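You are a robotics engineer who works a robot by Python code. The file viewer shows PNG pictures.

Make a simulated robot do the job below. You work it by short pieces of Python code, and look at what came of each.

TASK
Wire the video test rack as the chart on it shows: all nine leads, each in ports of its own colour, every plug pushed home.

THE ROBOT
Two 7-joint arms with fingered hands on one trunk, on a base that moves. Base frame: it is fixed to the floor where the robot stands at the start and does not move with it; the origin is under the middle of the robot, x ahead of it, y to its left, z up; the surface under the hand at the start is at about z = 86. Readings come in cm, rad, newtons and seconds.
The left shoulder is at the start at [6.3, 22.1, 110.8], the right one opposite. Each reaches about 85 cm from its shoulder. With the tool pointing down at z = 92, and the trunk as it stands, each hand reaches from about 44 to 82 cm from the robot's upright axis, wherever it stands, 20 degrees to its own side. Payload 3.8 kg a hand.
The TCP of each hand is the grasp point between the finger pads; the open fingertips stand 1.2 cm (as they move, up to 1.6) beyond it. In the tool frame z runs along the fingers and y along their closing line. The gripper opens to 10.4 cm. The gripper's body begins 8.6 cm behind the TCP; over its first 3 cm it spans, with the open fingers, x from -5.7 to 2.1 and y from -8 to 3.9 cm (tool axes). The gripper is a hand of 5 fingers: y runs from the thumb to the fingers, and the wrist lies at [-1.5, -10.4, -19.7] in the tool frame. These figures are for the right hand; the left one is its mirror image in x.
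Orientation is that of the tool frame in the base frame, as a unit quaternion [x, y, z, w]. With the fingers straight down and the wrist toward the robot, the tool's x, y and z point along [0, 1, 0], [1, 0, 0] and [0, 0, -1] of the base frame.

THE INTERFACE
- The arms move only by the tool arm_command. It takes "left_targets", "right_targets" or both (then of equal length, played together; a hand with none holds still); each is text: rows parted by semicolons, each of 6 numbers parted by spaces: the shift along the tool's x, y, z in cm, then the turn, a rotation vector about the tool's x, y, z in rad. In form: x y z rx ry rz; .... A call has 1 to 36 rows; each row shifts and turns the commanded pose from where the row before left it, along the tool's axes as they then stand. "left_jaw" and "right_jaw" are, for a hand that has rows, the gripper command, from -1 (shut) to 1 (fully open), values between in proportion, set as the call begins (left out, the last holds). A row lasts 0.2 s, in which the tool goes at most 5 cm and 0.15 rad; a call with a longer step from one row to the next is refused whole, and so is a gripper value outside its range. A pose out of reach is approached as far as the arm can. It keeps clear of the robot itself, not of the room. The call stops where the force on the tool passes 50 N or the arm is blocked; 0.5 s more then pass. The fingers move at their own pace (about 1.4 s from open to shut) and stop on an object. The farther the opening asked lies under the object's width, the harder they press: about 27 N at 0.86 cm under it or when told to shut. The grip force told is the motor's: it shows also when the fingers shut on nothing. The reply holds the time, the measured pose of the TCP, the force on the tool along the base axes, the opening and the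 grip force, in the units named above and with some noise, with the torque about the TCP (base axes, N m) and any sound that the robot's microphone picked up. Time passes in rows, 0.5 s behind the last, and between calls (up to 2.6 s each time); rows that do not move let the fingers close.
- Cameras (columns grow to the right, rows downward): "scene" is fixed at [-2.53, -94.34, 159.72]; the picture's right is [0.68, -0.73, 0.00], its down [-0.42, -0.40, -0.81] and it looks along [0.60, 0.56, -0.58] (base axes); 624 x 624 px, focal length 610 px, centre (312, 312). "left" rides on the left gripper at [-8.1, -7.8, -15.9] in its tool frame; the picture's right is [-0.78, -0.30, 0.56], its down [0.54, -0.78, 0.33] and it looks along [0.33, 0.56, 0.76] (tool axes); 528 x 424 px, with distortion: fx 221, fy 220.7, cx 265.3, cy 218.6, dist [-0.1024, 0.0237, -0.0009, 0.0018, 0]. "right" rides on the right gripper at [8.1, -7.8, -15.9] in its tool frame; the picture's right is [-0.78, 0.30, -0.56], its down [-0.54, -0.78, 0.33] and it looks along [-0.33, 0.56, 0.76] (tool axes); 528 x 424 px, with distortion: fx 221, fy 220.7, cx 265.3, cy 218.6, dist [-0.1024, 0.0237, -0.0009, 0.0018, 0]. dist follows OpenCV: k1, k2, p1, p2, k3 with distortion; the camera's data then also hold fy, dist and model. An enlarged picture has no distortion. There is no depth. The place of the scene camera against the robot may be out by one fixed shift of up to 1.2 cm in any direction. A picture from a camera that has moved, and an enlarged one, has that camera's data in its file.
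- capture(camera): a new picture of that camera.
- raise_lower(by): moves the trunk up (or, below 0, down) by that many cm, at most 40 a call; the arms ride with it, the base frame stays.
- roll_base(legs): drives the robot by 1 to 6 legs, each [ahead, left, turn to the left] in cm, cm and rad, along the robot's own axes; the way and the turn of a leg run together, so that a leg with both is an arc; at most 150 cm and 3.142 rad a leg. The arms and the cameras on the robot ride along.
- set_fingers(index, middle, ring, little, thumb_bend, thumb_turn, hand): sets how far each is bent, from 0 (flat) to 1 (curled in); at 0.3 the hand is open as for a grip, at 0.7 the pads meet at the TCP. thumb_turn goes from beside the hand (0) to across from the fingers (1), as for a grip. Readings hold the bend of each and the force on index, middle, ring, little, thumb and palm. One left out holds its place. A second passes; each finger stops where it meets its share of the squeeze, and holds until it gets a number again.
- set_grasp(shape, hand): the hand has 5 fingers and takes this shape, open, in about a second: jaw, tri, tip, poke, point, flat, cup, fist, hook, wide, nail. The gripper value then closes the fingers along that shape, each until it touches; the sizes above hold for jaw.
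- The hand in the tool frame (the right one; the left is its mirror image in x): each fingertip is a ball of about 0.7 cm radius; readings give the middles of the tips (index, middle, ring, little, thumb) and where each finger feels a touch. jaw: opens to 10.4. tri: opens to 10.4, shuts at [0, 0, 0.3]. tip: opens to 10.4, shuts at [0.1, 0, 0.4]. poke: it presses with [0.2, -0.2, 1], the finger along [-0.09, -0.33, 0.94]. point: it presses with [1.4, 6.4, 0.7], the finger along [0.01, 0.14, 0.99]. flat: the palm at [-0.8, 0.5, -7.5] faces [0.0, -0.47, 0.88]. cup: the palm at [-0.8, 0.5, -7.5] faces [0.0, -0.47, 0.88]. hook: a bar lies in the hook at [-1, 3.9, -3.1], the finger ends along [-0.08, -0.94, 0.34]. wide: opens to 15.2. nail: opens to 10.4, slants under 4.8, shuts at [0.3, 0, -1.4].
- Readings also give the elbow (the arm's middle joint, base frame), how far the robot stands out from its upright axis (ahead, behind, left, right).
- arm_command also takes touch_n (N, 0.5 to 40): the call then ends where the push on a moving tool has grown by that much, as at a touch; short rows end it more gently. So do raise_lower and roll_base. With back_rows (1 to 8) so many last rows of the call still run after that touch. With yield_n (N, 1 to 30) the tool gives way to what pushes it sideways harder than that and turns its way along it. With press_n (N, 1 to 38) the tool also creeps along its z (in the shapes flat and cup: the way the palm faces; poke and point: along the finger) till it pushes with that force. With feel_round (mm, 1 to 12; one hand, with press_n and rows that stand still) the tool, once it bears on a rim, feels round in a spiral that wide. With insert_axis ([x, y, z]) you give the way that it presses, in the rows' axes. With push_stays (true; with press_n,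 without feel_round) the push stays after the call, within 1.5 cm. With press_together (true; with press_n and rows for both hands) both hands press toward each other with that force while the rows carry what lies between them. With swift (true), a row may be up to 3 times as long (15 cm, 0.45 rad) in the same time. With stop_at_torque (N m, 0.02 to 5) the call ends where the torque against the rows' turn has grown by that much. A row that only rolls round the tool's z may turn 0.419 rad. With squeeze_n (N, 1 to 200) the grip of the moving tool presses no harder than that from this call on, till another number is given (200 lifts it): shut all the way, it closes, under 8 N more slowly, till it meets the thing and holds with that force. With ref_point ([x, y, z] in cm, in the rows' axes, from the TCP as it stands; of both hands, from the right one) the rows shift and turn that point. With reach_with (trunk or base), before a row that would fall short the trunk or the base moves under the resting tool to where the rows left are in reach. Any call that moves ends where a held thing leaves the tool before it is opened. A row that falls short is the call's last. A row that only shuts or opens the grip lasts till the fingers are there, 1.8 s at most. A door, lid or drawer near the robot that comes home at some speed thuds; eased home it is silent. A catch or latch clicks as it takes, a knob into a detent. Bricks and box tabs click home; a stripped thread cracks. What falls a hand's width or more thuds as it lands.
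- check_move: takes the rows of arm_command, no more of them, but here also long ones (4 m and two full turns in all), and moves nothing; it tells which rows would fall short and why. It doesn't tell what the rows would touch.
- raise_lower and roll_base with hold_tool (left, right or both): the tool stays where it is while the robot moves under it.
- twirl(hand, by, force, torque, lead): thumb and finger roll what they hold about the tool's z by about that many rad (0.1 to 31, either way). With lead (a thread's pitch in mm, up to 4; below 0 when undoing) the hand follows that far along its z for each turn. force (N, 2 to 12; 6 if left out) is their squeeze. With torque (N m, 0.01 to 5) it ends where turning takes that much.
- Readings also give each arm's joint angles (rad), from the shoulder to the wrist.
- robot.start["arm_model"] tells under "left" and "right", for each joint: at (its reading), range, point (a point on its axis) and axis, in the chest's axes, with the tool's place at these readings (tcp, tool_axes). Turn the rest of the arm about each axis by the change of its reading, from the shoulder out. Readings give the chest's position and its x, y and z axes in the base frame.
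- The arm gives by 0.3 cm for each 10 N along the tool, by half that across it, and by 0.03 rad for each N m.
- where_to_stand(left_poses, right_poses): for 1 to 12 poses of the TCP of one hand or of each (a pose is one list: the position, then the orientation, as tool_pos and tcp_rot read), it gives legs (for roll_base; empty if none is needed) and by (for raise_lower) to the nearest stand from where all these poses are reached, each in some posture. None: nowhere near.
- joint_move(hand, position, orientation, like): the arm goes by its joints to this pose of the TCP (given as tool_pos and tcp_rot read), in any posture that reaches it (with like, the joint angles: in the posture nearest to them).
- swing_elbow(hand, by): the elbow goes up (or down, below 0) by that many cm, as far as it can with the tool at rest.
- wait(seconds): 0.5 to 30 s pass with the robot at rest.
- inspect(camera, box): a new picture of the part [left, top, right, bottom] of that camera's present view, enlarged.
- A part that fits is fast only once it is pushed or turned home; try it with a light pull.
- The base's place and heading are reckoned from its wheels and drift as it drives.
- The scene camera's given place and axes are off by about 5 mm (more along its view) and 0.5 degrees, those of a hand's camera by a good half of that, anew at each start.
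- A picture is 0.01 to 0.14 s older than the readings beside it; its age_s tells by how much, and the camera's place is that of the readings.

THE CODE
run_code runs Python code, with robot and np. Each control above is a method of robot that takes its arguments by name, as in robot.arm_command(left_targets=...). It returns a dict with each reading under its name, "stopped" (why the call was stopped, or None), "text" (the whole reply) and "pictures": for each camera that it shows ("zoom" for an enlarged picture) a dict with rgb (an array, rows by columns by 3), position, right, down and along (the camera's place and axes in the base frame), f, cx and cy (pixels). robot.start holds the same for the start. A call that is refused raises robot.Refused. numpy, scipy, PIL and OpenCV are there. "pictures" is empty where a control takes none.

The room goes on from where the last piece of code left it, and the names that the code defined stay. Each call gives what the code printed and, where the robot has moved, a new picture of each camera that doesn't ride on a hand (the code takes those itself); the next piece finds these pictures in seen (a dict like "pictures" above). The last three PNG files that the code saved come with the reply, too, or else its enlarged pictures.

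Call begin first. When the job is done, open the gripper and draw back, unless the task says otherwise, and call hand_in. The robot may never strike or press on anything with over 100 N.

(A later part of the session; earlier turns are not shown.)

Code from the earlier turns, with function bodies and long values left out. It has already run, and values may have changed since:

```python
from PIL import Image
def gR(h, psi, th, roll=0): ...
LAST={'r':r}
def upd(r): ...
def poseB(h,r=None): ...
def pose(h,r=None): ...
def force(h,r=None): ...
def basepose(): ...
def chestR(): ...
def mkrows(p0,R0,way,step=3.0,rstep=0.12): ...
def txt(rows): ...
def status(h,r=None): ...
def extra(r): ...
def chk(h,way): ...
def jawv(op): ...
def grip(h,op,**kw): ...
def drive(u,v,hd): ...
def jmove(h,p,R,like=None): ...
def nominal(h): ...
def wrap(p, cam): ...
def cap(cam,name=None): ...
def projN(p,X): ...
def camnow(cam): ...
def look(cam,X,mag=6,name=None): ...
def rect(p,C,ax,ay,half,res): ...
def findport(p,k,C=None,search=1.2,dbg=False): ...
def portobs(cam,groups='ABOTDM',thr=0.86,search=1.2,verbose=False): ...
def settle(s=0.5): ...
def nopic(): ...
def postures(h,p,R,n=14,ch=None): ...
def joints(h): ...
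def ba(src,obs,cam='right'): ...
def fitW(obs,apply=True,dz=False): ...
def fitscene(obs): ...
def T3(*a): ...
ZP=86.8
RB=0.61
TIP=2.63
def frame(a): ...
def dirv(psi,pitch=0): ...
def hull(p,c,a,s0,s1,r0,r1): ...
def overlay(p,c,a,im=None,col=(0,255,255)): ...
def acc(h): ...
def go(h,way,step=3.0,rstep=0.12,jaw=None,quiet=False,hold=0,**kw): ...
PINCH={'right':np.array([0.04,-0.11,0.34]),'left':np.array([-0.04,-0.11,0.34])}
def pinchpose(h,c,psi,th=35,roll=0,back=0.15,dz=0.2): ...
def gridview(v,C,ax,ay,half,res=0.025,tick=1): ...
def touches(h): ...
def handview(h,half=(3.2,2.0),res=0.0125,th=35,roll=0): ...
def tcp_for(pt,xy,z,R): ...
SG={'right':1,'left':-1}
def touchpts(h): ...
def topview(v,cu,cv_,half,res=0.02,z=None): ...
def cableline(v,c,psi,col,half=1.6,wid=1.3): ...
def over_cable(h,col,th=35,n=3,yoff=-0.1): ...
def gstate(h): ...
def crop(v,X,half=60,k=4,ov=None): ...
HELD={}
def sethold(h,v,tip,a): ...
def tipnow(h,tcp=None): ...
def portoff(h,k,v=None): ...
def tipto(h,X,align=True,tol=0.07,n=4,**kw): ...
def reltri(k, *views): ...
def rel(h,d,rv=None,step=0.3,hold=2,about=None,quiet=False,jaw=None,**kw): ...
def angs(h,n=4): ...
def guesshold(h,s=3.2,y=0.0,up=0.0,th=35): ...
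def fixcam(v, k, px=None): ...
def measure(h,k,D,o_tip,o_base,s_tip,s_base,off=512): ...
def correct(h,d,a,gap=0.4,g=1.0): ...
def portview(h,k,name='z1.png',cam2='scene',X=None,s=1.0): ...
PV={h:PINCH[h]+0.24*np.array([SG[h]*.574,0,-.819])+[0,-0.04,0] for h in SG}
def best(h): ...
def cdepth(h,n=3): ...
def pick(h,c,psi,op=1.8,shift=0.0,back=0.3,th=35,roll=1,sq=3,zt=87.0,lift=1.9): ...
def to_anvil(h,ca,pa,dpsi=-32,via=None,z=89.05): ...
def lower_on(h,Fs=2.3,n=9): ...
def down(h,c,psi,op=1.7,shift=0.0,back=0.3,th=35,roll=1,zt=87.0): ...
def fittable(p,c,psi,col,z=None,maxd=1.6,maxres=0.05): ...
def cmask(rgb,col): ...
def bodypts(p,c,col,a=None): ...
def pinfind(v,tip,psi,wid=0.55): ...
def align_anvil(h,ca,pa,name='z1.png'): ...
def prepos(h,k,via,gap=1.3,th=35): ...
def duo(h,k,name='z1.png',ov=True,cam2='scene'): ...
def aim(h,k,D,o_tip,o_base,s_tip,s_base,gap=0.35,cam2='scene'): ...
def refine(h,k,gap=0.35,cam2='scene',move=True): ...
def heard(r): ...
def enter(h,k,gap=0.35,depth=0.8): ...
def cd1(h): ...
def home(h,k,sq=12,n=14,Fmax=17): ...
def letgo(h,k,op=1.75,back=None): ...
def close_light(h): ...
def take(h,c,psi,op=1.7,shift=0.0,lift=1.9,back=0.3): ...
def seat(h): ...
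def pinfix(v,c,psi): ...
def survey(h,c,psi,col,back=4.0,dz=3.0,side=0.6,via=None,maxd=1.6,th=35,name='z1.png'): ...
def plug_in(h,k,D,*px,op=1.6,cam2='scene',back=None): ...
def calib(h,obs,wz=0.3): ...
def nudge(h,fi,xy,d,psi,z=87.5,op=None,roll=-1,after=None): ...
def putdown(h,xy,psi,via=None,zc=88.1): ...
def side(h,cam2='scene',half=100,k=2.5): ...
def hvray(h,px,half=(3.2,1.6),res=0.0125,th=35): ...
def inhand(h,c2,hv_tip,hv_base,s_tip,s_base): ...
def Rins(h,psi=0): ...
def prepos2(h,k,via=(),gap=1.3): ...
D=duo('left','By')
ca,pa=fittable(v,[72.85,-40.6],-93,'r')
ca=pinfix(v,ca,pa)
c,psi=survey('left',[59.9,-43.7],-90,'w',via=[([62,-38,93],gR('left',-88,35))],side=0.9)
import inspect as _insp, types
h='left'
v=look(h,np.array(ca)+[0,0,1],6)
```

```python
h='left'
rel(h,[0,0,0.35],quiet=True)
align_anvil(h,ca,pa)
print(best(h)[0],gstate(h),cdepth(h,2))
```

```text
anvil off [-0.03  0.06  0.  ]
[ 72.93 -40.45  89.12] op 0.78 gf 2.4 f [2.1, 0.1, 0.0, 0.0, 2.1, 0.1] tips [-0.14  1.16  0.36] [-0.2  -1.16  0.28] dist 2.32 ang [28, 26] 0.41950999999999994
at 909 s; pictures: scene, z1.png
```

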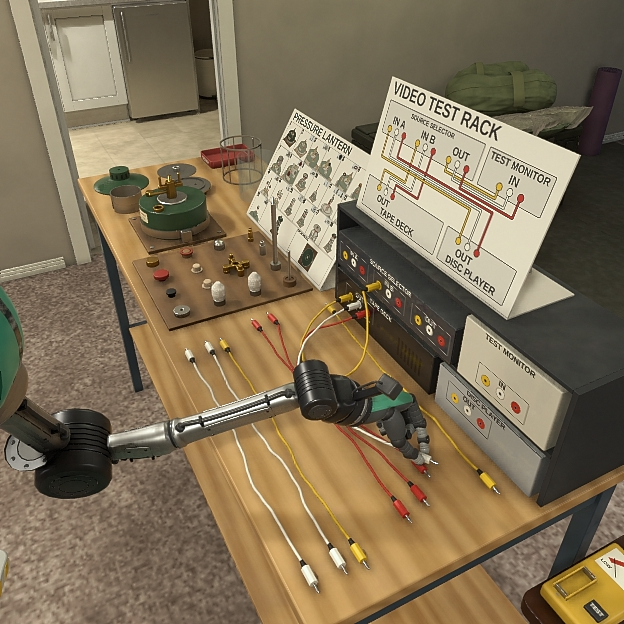

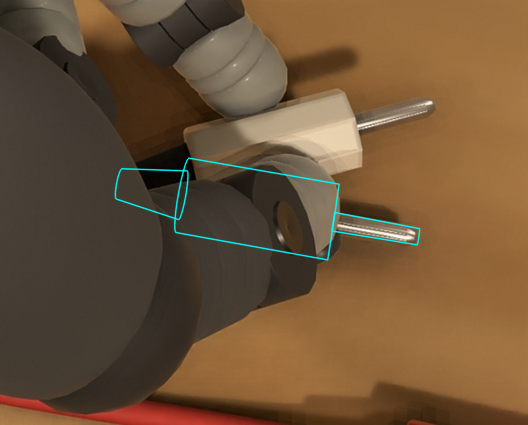

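```python
try:
    seat(h)
except Exception as e: print('ERR',e)
print(best(h)[0])
```

```text
on anvil i 5 z 88.30 [ 1.11 -0.13  4.2 ] op 0.91 gf 3.3 f [3.9, 0.0, 0.0, 0.0, 3.6, 0.0] tips [-0.12  1.06  0.39] [-0.11 -1.17  0.31] dist 2.23 ang [20, 11]
   [0.72 0.36 5.7 ] 4.3 0.36896999999999996
   [ 0.7  -0.17  6.  ] 4.4 0.38478999999999997
   [ 0.67 -0.08  6.7 ] 4.4 0.36378999999999995
   [0.33 0.86 7.7 ] 4.5 0.315035
   [0.2  0.92 4.5 ] 3.7 0.38820833333333327
   [-1.1  -0.18  4.  ] 3.6 0.38642333333333334
   [-1.33  0.16  4.5 ] 3.7 0.41293
   [-0.39  0.5   6.5 ] 3.7 0.4222983333333333
 seated op 0.87 gf 2.9 f [2.8, 0.1, 0.0, 0.0, 2.8, 0.0] tips [-0.16  1.2   0.43] [-0.1  -1.15  0.23] dist 2.36 ang [6, 9] 0.24741499999999997
[ 72.8  -40.42  88.36]
at 946 s; pictures: scene, z3.png
```

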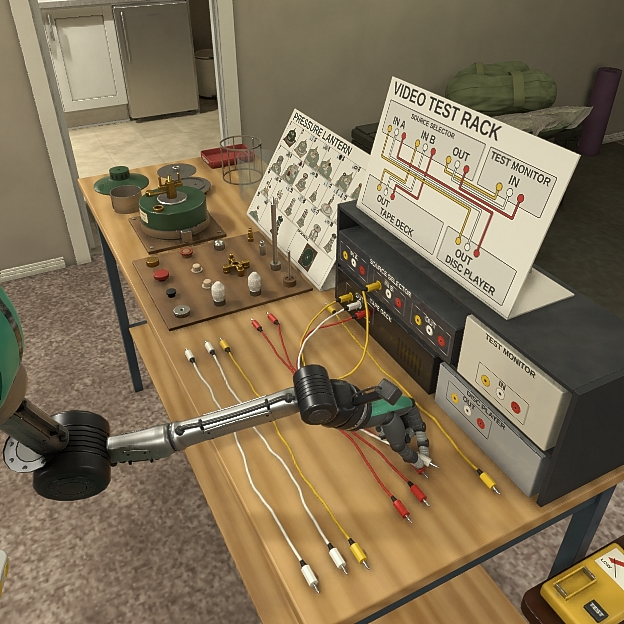

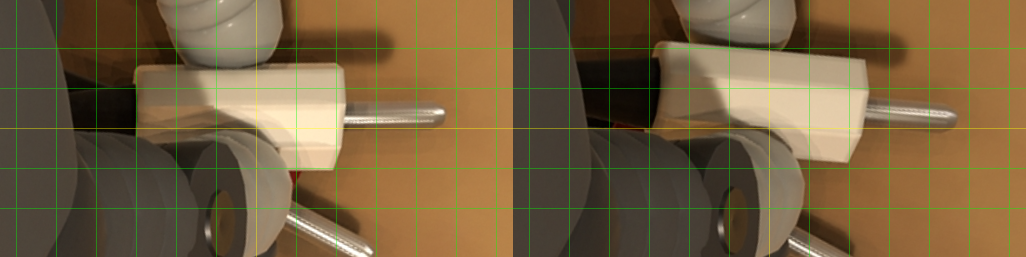

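```python
k='Bw'
p,R=acc(h)
r=go(h,[(p+[0,0,2.0],R),(np.array([72.5,-36,95]),gR(h,-55,35))],step=0.7,rstep=0.05,hold=2); print(gstate(h))
r=go(h,[(np.array([72,-28,99.5]),gR(h,-28,35))],step=0.7,rstep=0.05,hold=2); print(gstate(h))
look('scene',[74,-20,93],2.2,'z1.png')
```

```text
left p [ 72.61 -36.2   95.11] F [-0.18 -0.38 -0.8 ] op 0.72 gf 2.8 stop None err [ 0.11 -0.2   0.11] 0.44
op 0.72 gf 2.8 f [3.0, 0.0, 0.1, 0.0, 3.0, 0.0] tips [-0.1  1.1  0.4] [-0.1  -1.15  0.23] dist 2.26 ang [1, 13]
left p [ 71.89 -27.82  99.49] F [-0.03 -0.22  0.3 ] op 0.72 gf 3.2 stop None err [-0.11  0.18 -0.01] 0.32
op 0.72 gf 3.2 f [2.8, 0.0, 0.0, 0.1, 2.9, 0.0] tips [-0.1  1.1  0.4] [-0.1  -1.15  0.23] dist 2.26 ang [0, 15]
at 952 s; pictures: scene, z1.png
```

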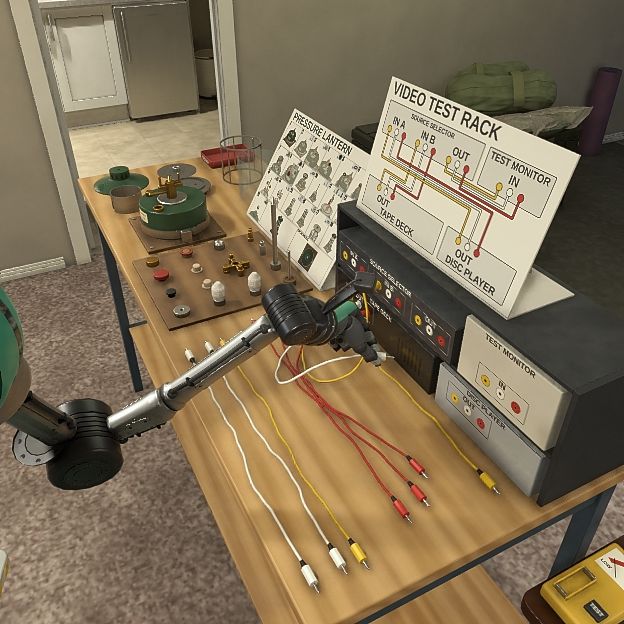

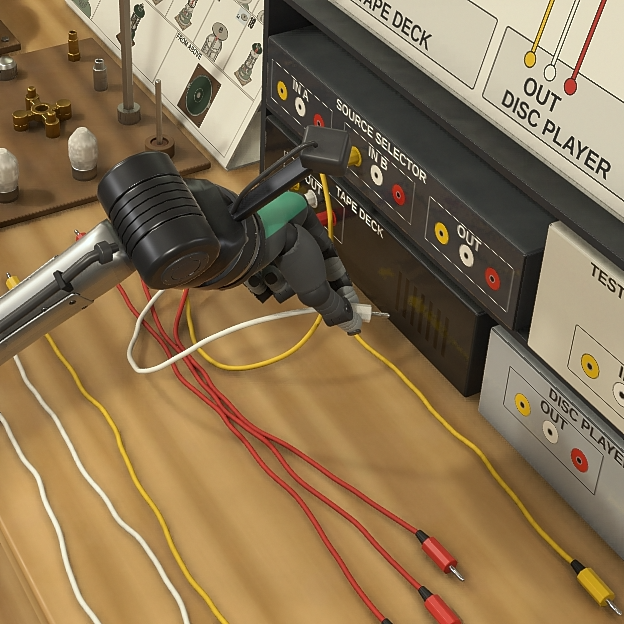

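```python
prepos(h,k,via=[(np.array([74.5,-19,100.3]),gR(h,-7,35))])
D=duo(h,k)
```

```text
left p [ 79.19 -13.61  98.94] F [-0.2   0.56  0.1 ] op 0.72 gf 3.3 stop None err [ 0.02 -0.07 -0.29] 0.4
op 0.72 gf 3.3 f [2.9, 0.1, 0.0, 0.1, 2.9, 0.0] tips [-0.1  1.1  0.4] [-0.1  -1.15  0.23] dist 2.26 ang [2, 17]
at 958 s; pictures: scene, z1.png
```

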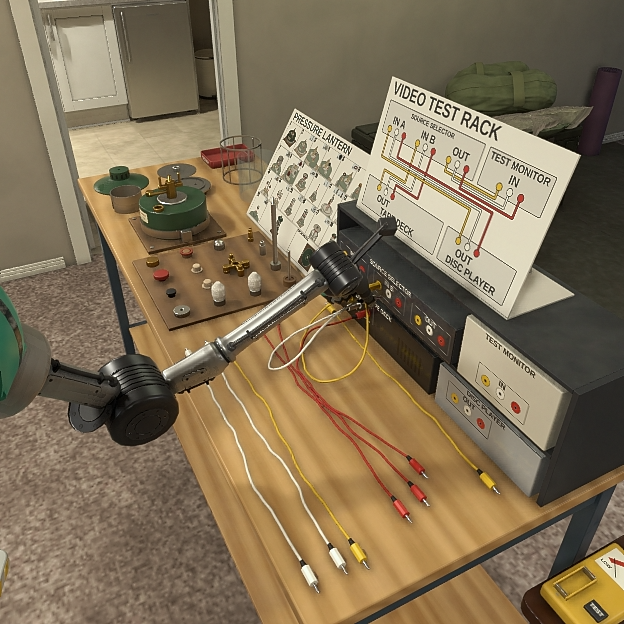

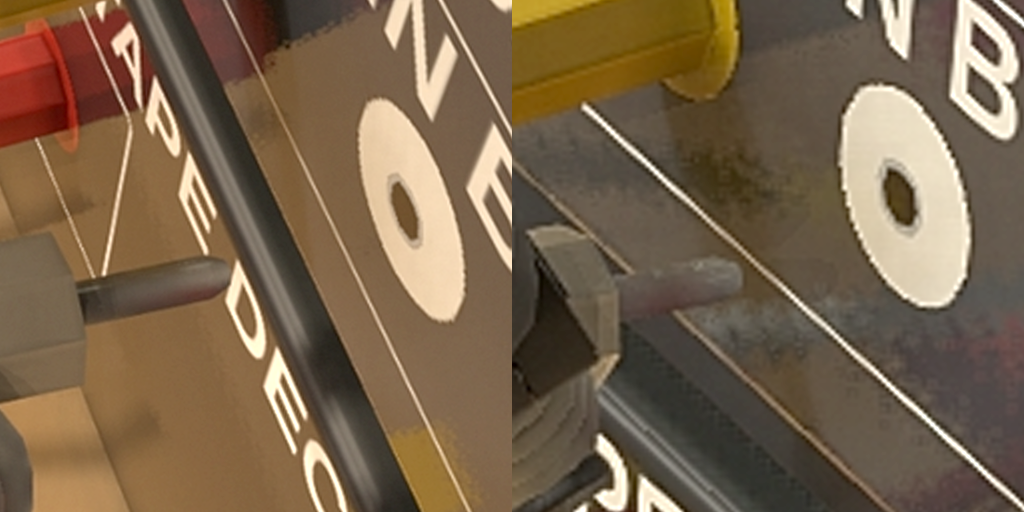

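```python
try:
    ok=plug_in(h,k,D,(235,272),(80,305),(742,275),(620,297),op=1.65)
    print(ok)
except Exception as e: print('ERR',e)
```

```text
tip-hole [-1.37  0.05 -0.33] miss 0.01 yaw -1.7 pitch -6.2 camfix [0.02 0.07 0.04] [ 0. -0. -0.]
in tool (array([-2.49, -0.1 ,  1.89]), array([-0.75, -0.03,  0.66]))
   [ 80.09 -13.76  99.17] F [-0.17  0.47 -0.6 ] 2.9 3.0
refined tip-hole [-0.46  0.14 -0.2 ] miss 0.01 match [0.26 0.59]
ERR refine doubtful
at 960 s; pictures: scene, z1.png
```

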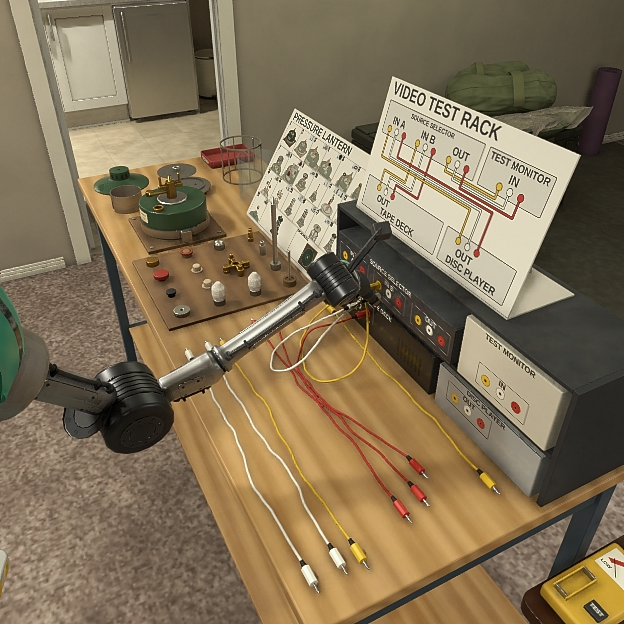

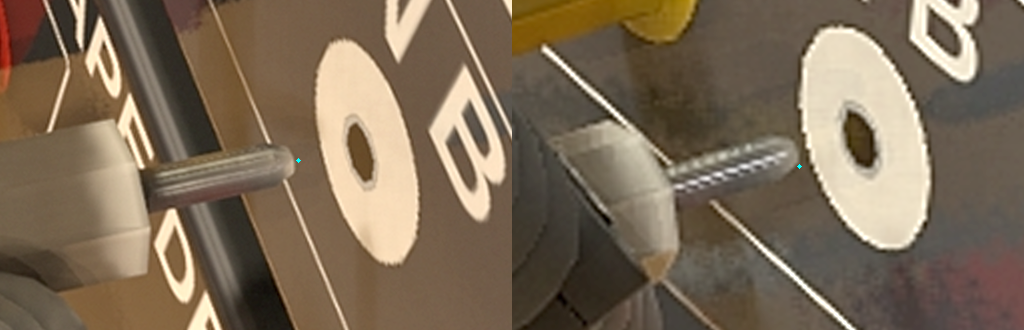

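```python
D=duo(h,k)
```

```text
at 960 s; pictures: z1.png
```

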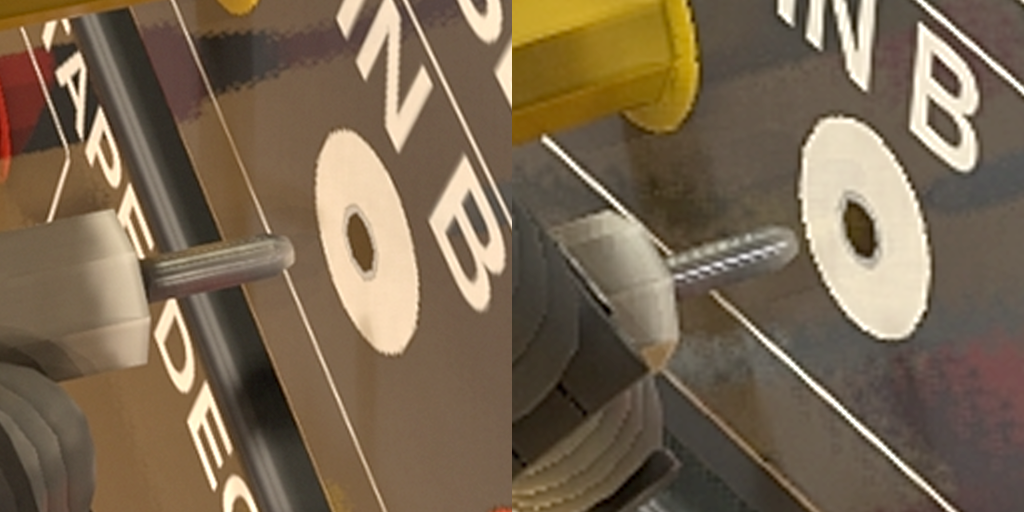

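```python
try:
    ok=plug_in(h,k,D,(295,251),(145,281),(799,241),(672,275),op=1.65)
    print(ok)
except Exception as e: print('ERR',e)
```

```text
tip-hole [-0.58  0.02  0.05] miss 0.01 yaw 0.0 pitch -2.3 camfix [-0.    0.08  0.03] [ 0. -0. -0.]
in tool (array([-2.44, -0.05,  2.02]), array([-0.73, -0.02,  0.69]))
   [ 80.18 -13.68  99.02] F [0.37 0.45 0.1 ] 2.9 2.9
refined tip-hole [-0.67 -0.08  0.08] miss 0.09 match [0.62 0.84]
ERR refine doubtful
at 960 s; pictures: scene, z1.png
```

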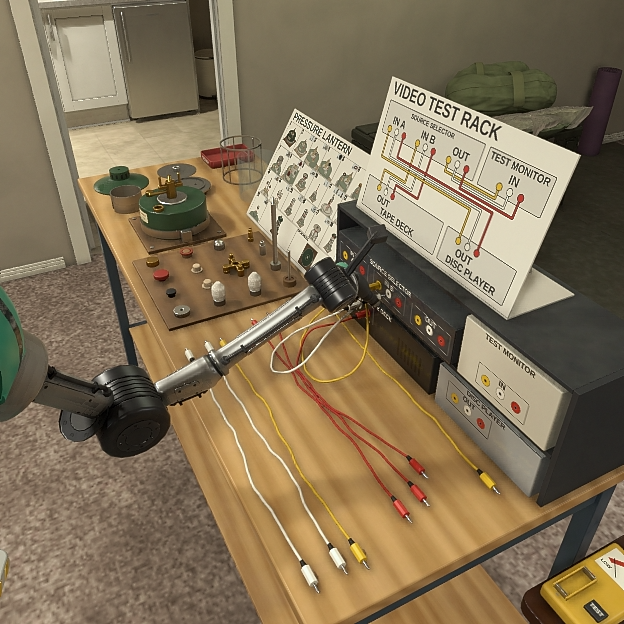

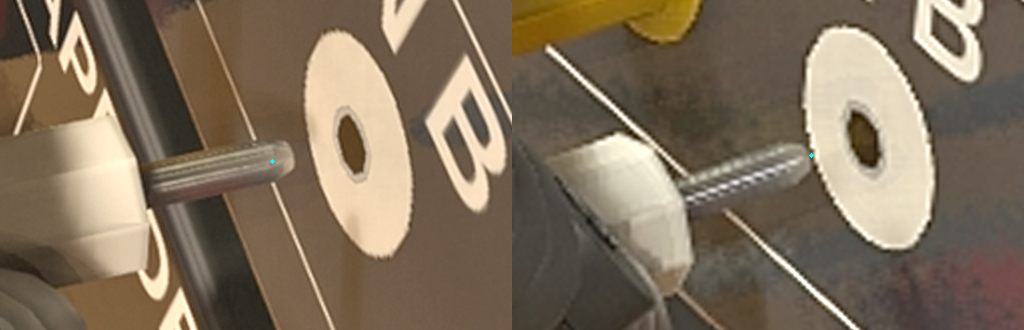

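```python
def finish(h,k,o_off,s_off,gap=0.35,op=1.65,cam2='scene',back=None):
    D=duo(h,k,cam2=cam2); d=reltri(k,(D[0],(0,0),o_off),(D[1],(0,0),s_off))
    if np.hypot(d[1],d[2])>0.4: raise RuntimeError('far off')
    rel(h,np.array([-gap,0,0])-d,step=0.15,quiet=True); s=enter(h,k)
    if s<0.55: print('ENTRY STOPPED EARLY'); return False
    if not home(h,k): print('NO SNAP'); return False
    letgo(h,k,op=op,back=back); return True
try:
    print(finish(h,k,(-58,13),(-53,17)))
except Exception as e: print('ERR',e)
```

```text
tip-hole [-0.5  -0.02  0.01] res [ 0.01  0.   -0.01  0.  ]
  depth -0.15 [ 0.92 -0.2  -0.1 ] 2.9 2.8
  depth 0.05 [0.09 0.03 0.  ] 3.0 2.9
  depth 0.25 [ 0.51 -0.24 -0.2 ] 2.9 3.0
  depth 0.45 [-0.89  0.11  0.3 ] 3.0 2.9
  depth 0.65 [-3.03 -0.45 -0.2 ] 5.7 5.8
op 0.79 gf 6.3 f [5.7, 0.0, 0.0, 0.0, 5.8, 0.0] tips [-0.1  1.1  0.4] [ 0.02 -1.23  0.36] dist 2.33 ang [-6, -9] 0.22417499999999996
   [-5.34 -0.22 -0.6 ] 11.8 11.9 0.21
   [-3.18 -0.61 -0.9 ] 11.6 11.7 0.17
   [-4.45 -0.32 -0.3 ] 11.7 12.3 0.24
   [-6.12  0.78 -0.8 ] 11.2 11.5 0.2
   [-8.2  -1.14 -1.  ] 11.0 12.0 0.21
   [-9.5  -1.07 -0.3 ] 11.0 12.3 0.19
   [-11.08   0.38  -1.2 ] 11.0 12.3 0.28
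  ! ['heard: snap']
   [-8.9  -0.96 -1.3 ] 10.7 12.7 0.2
   [ 82.15 -13.68  99.23] F [-9.61 -1.65 -1.7 ] 10.9 12.5
 open [ 0.24 -0.97  0.3 ] [1.5, 0.1, 0.0, 0.1, 0.0, 0.1]
True
at 993 s; pictures: scene, z1.png, z2.png, z3.png
```

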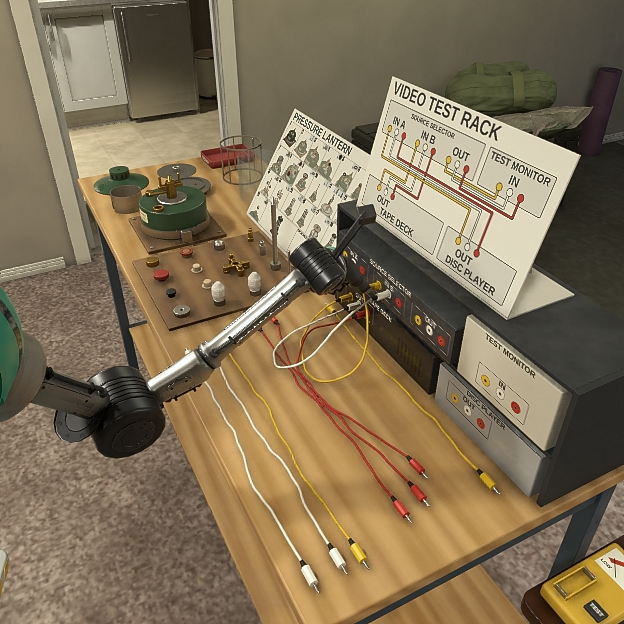

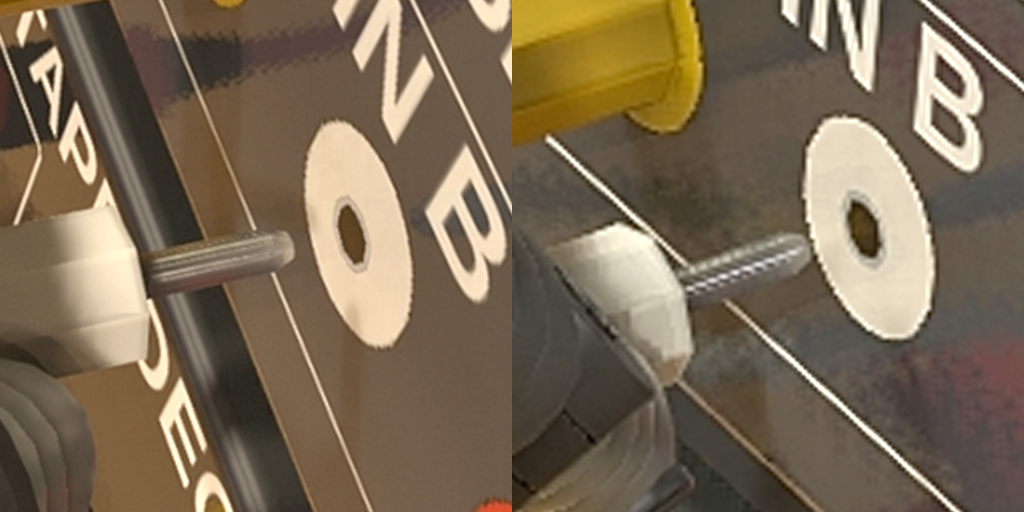

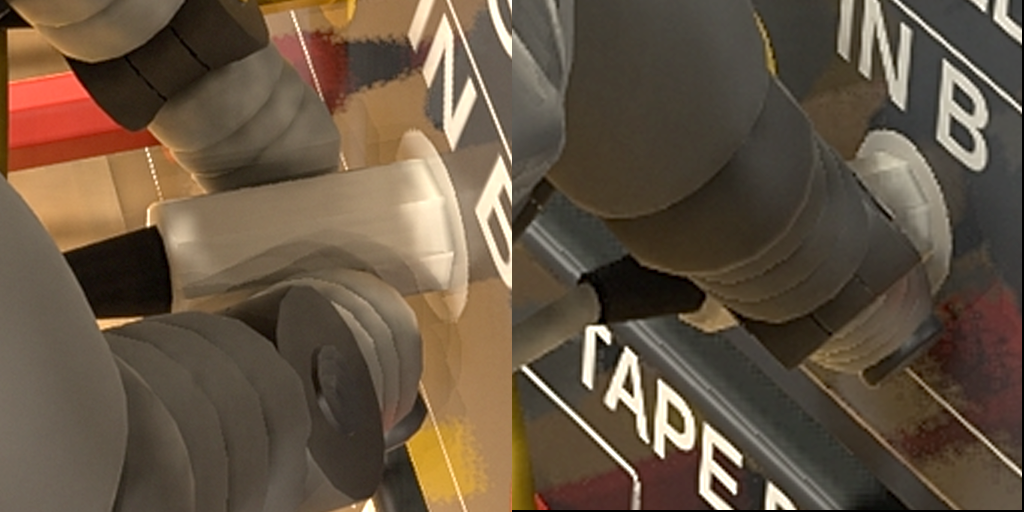

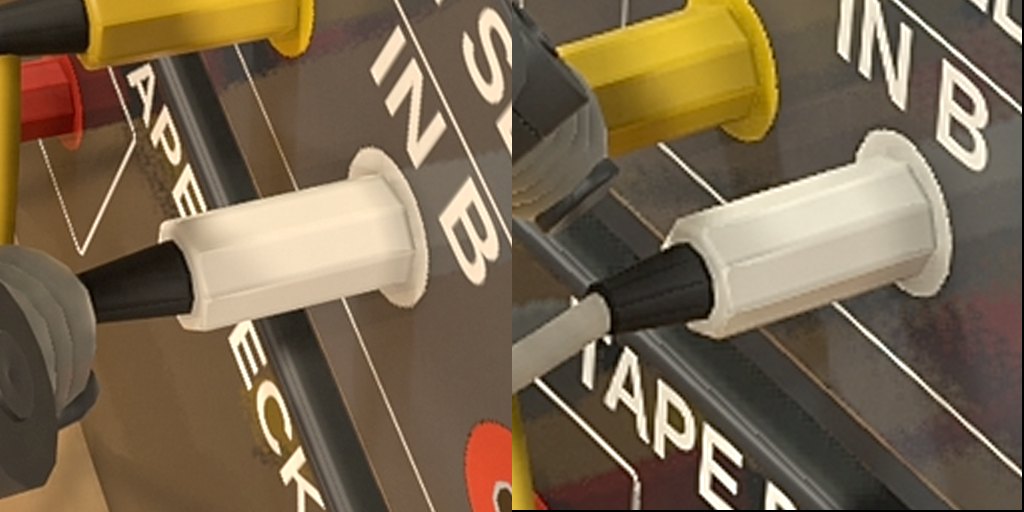

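```python
p,R=acc(h)
go(h,[(p+[-2,-1,5],R),(np.array([66,-22,108]),gR(h,-40,35)),(np.array([66,-30,106]),gR(h,-80,35))],step=2,rstep=0.1,hold=2)
look('scene',[70,-12,88],3.0,'z1.png'); look('scene',[69,-33,87],3.5,'z2.png'); cap('left','z3.png')
```

```text
left p [ 66.17 -30.07 105.91] F [0.47 0.17 0.4 ] op 1.69 gf 0.1 stop None err [ 0.17 -0.07 -0.09] 0.64
at 997 s; pictures: scene, z1.png, z2.png, z3.png
```

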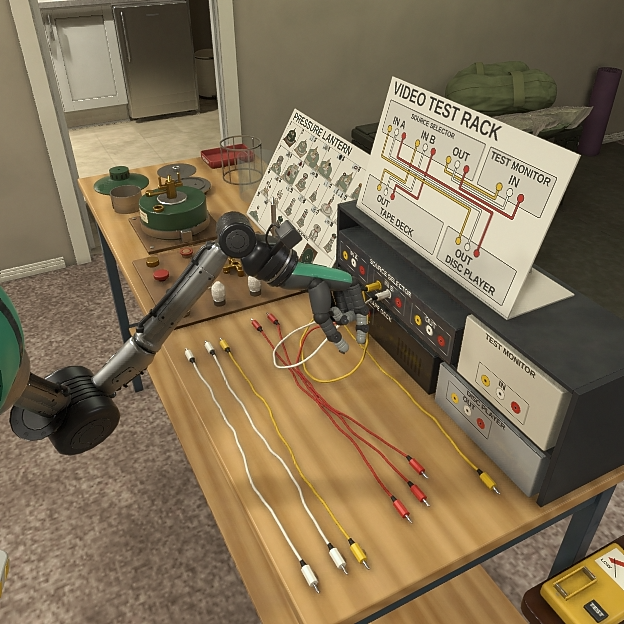

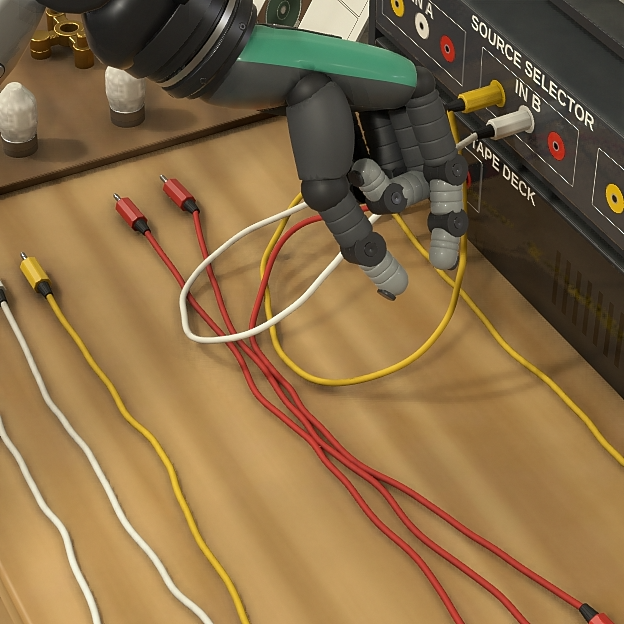

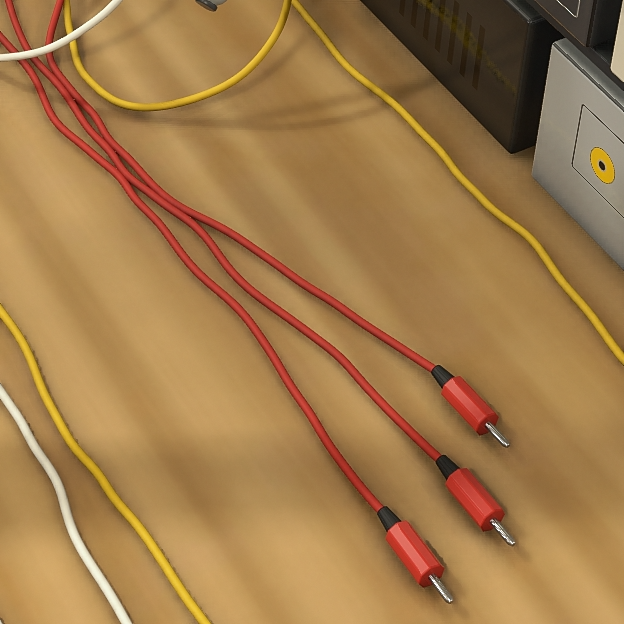

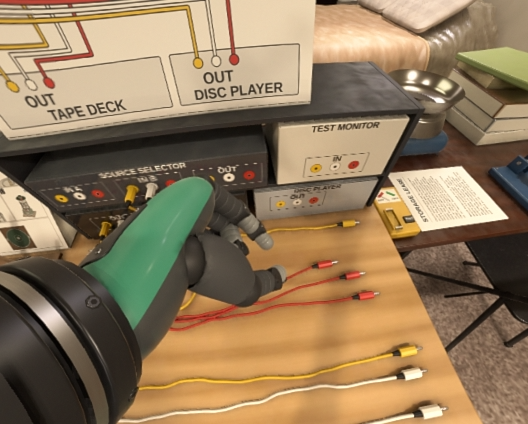

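```python
look('scene',[67.5,-11,87],6,'z1.png'); look('scene',[68,-22,86.5],6,'z2.png')
```

```text
at 997 s; pictures: z1.png, z2.png
```

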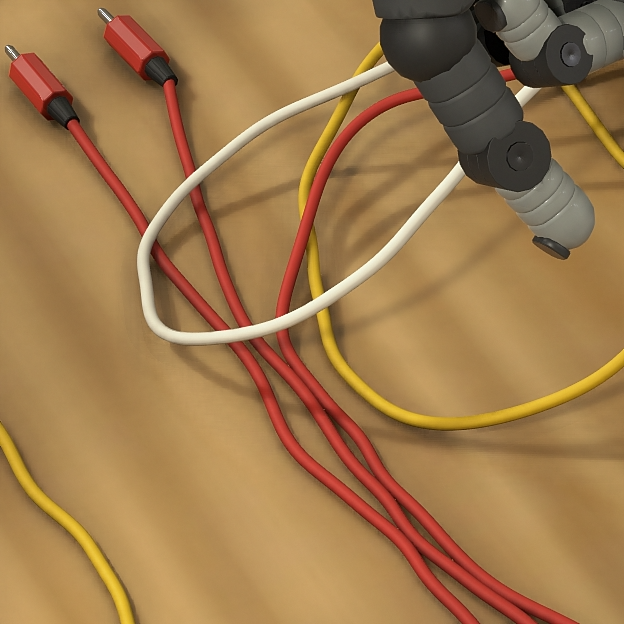

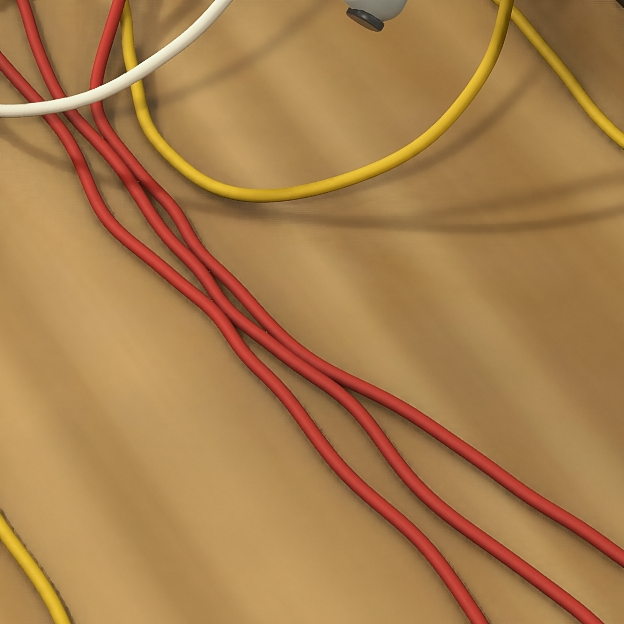

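```python
try:
    c,psi=survey(h,[72.76,-40.78],-86,'r',via=[(np.array([71,-34,98]),gR(h,-86,35))])
    v=look(h,[69.7,-45.7,ZP],4.5); ca,pa=fittable(v,[69.7,-45.7],-90,'r'); ca=pinfix(v,ca,pa)
    Image.fromarray(overlay(v,ca,dirv(pa))).save('z2.png'); print(c,psi,ca,pa)
except Exception as e: print('ERR',e)
```

```text
plug r [ 72.48 -40.58  86.8 ] psi -86.6 res 0.012
  pin says 0.01
plug r [ 69.75 -44.92  86.8 ] psi -88.3 res 0.025
  pin says -0.11
[ 72.48 -40.58  86.8 ] -86.61709784174766 [ 69.74 -44.81  86.8 ] -88.31869626863305
at 999 s; pictures: scene, z1.png, z2.png
```

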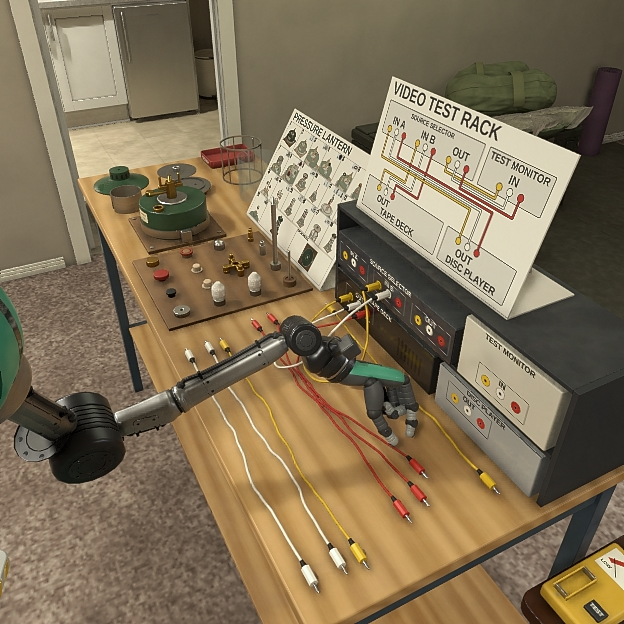

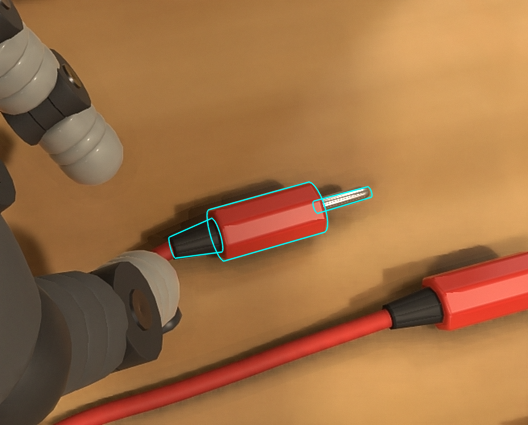

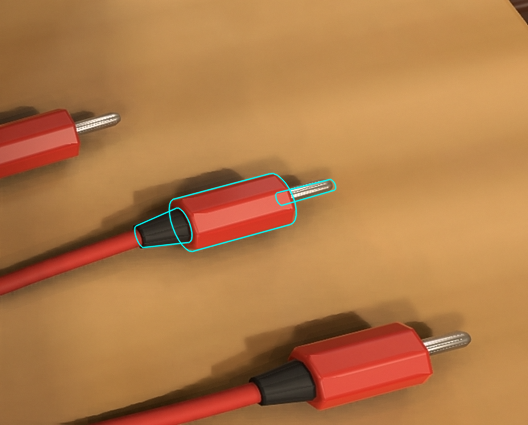

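```python
try:
    take(h,c,psi,op=1.7,shift=0.05)
    im=to_anvil(h,ca,pa,dpsi=-25); align_anvil(h,ca,pa); print(gstate(h),cdepth(h,2))
except Exception as e: print('ERR',e)
```

```text
down z 87.28 [ 0.26 -0.12  2.7 ] [1.5, 0.1, 0.1, 0.0, 1.1, 0.0]
 close 0.7 [0.4  0.36 2.4 ] op 0.90 gf 2.6 f [4.0, 0.0, 0.0, 0.0, 3.5, 0.0] tips [-0.11  1.11  0.43] [-0.11 -1.19  0.32] dist 2.30 ang [42, 24] 0.5559749999999999
 held op 0.89 gf 2.6 f [1.3, 0.0, 0.0, 0.1, 1.4, 0.0] tips [-0.11  1.11  0.43] [-0.09 -1.31  0.25] dist 2.43 ang [9, 18] 0.3634225
 over anvil [ 0.   -0.15  0.15] op 0.83 gf 3.0 f [2.1, 0.0, 0.0, 0.1, 2.2, 0.0] tips [-0.11  1.11  0.43] [-0.09 -1.31  0.25] dist 2.43 ang [19, 20]
 anvil off [ 0.01 -0.03  0.  ]
op 0.83 gf 3.0 f [2.1, 0.0, 0.0, 0.1, 2.2, 0.0] tips [-0.11  1.11  0.43] [-0.09 -1.31  0.25] dist 2.43 ang [19, 20] 0.39166749999999995
at 1013 s; pictures: scene, z2.png, z1.png
```

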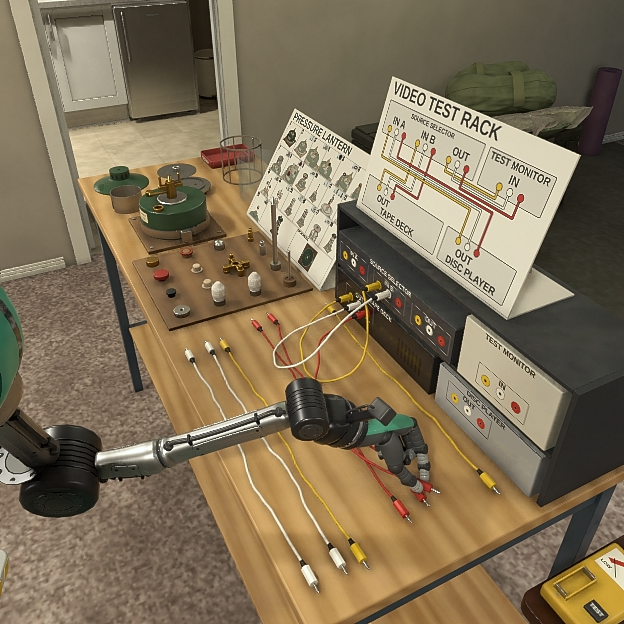

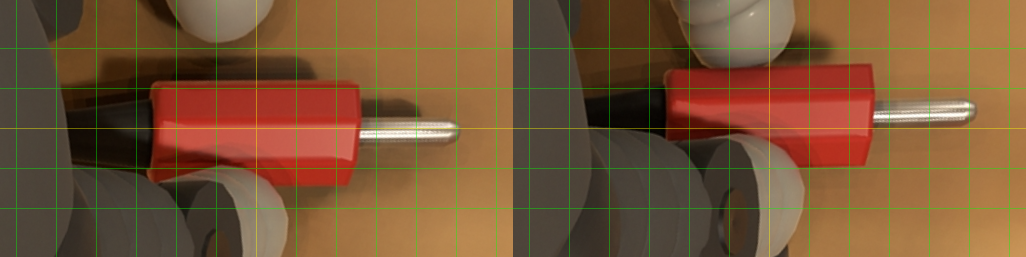

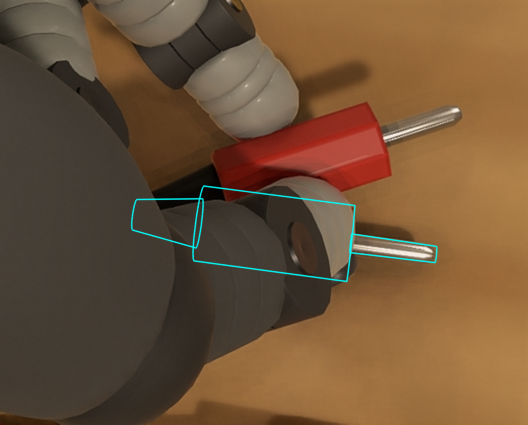

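```python
try:
    seat(h)
except Exception as e: print('ERR',e)
print(best(h)[0],gstate(h))
```

```text
on anvil i 4 z 88.33 [ 0.07 -0.19  3.7 ] op 0.83 gf 3.1 f [3.3, 0.0, 0.0, 0.0, 3.5, 0.0] tips [-0.11  1.11  0.43] [-0.08 -1.27  0.32] dist 2.38 ang [14, 16]
   [ 0.28 -1.07  3.9 ] 3.4 0.42355833333333337
   [ 0.42 -0.59  5.9 ] 4.0 0.42410666666666663
   [ 0.65 -0.62  6.1 ] 4.0 0.4474633333333333
   [ 0.92 -0.2   6.7 ] 4.4 0.44937666666666665
   [-0.12 -0.26  2.9 ] 2.5 0.24055499999999996
 seated op 0.81 gf 2.8 f [2.5, 0.0, 0.0, 0.1, 2.4, 0.0] tips [-0.04  0.99  0.46] [-0.12 -1.24  0.29] dist 2.24 ang [-31, -6] 0.13007166666666667
[ 69.69 -44.5   88.69] op 0.81 gf 3.2 f [2.4, 0.0, 0.0, 0.1, 2.5, 0.1] tips [-0.04  0.99  0.46] [-0.12 -1.24  0.29] dist 2.24 ang [-30, -2]
at 1040 s; pictures: scene, z3.png
```

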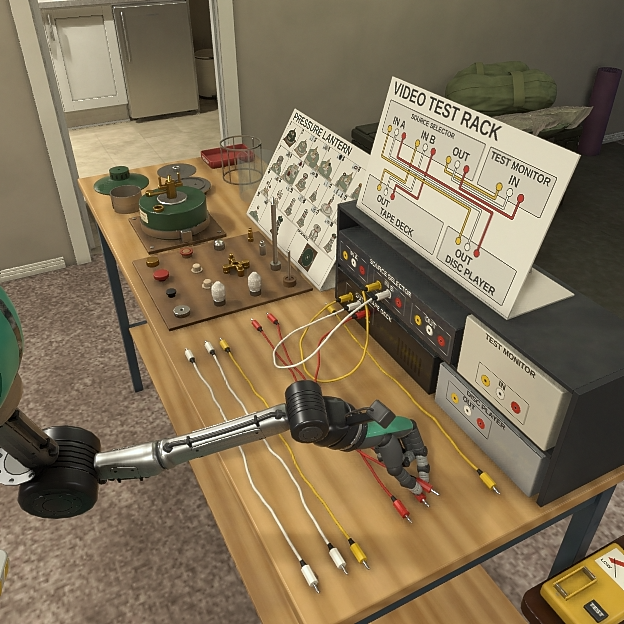

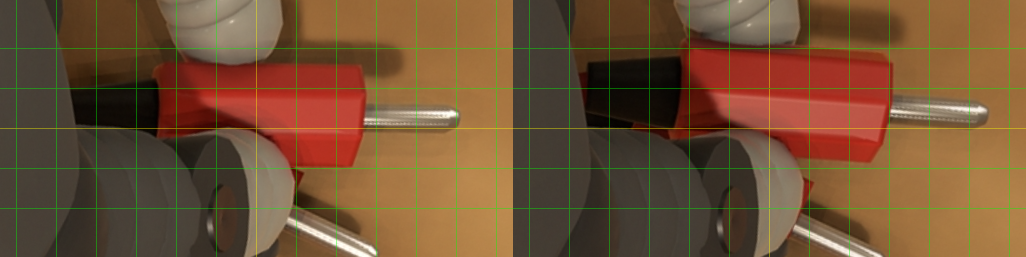

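```python
k='Br'
p,R=acc(h)
r=go(h,[(p+[0,0,2.0],R),(np.array([71.5,-38,95]),gR(h,-55,35))],step=0.7,rstep=0.05,hold=2); print(gstate(h))
r=go(h,[(np.array([72,-30,99.5]),gR(h,-28,35))],step=0.7,rstep=0.05,hold=2); print(gstate(h))
look('scene',[74,-20,93],2.2,'z2.png')
if min(LAST['r'][h+'_finger forces'][i] for i in (0,4))>1:
    prepos(h,k,via=[(np.array([74.5,-22,100.3]),gR(h,-7,35))])
    D=duo(h,k)
```

```text
left p [ 71.51 -38.24  95.  ] F [-0.16  0.15 -0.6 ] op 0.81 gf 2.3 stop None err [ 0.01 -0.24 -0.  ] 0.2
op 0.81 gf 2.3 f [2.4, 0.1, 0.0, 0.0, 2.5, 0.0] tips [-0.04  0.99  0.46] [-0.12 -1.24  0.29] dist 2.24 ang [-31, -7]
left p [ 72.01 -29.86  99.51] F [-0.68 -0.77 -0.1 ] op 0.81 gf 3.3 stop None err [0.01 0.14 0.01] 0.27
op 0.81 gf 3.3 f [2.4, 0.1, 0.0, 0.1, 2.5, 0.1] tips [-0.04  0.99  0.46] [-0.12 -1.24  0.29] dist 2.24 ang [-32, -3]
left p [ 79.25 -16.71  99.28] F [ 0.21  0.29 -0.3 ] op 0.81 gf 3.1 stop None err [0.08 0.03 0.05] 0.16
op 0.81 gf 3.1 f [2.4, 0.0, 0.2, 0.1, 2.4, 0.0] tips [-0.04  0.99  0.46] [-0.12 -1.24  0.29] dist 2.24 ang [-33, -2]
at 1053 s; pictures: scene, z2.png, z1.png
```

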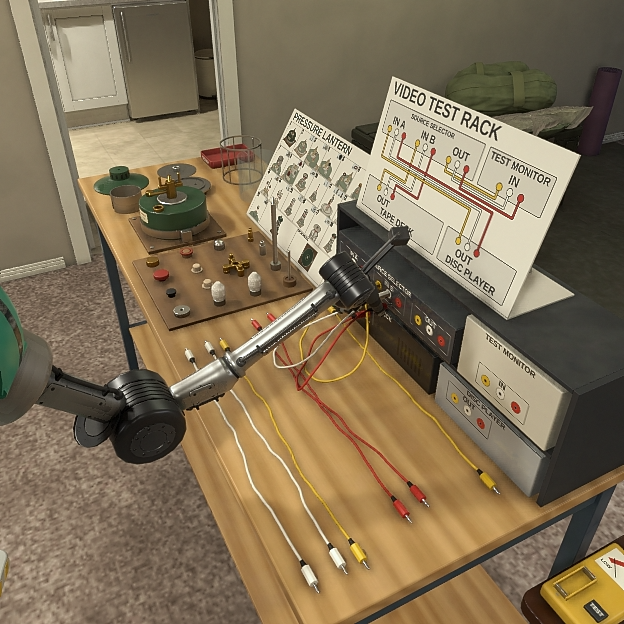

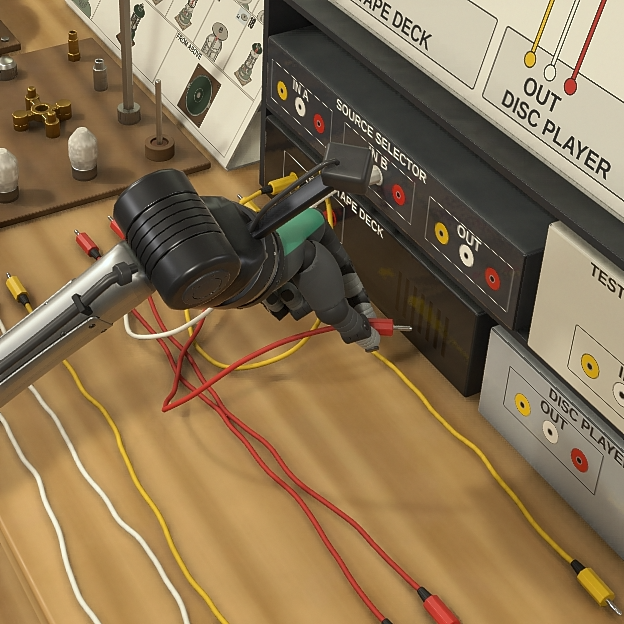

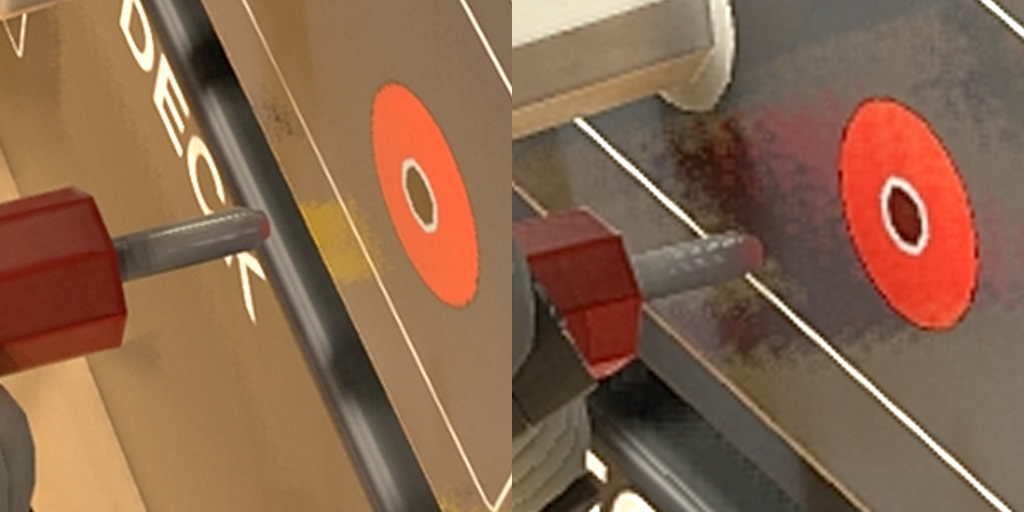

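```python
try:
    ok=plug_in(h,k,D,(270,226),(119,261),(763,250),(638,278),op=1.65)
    print(ok)
except Exception as e: print('ERR',e)
```

```text
tip-hole [-1.21  0.09  0.01] miss 0.01 yaw -1.3 pitch -4.4 camfix [-0.18 -0.09 -0.11] [ 0.   -0.01 -0.  ]
in tool (array([-2.8 , -0.02,  1.94]), array([-0.77, -0.02,  0.63]))
   [ 79.79 -16.96  98.98] F [ 0.49 -0.46 -0.4 ] 2.4 2.5
refined tip-hole [-0.44  0.14 -0.28] miss 0.01 match [0.56 0.54]
ERR refine doubtful
at 1054 s; pictures: scene, z1.png
```

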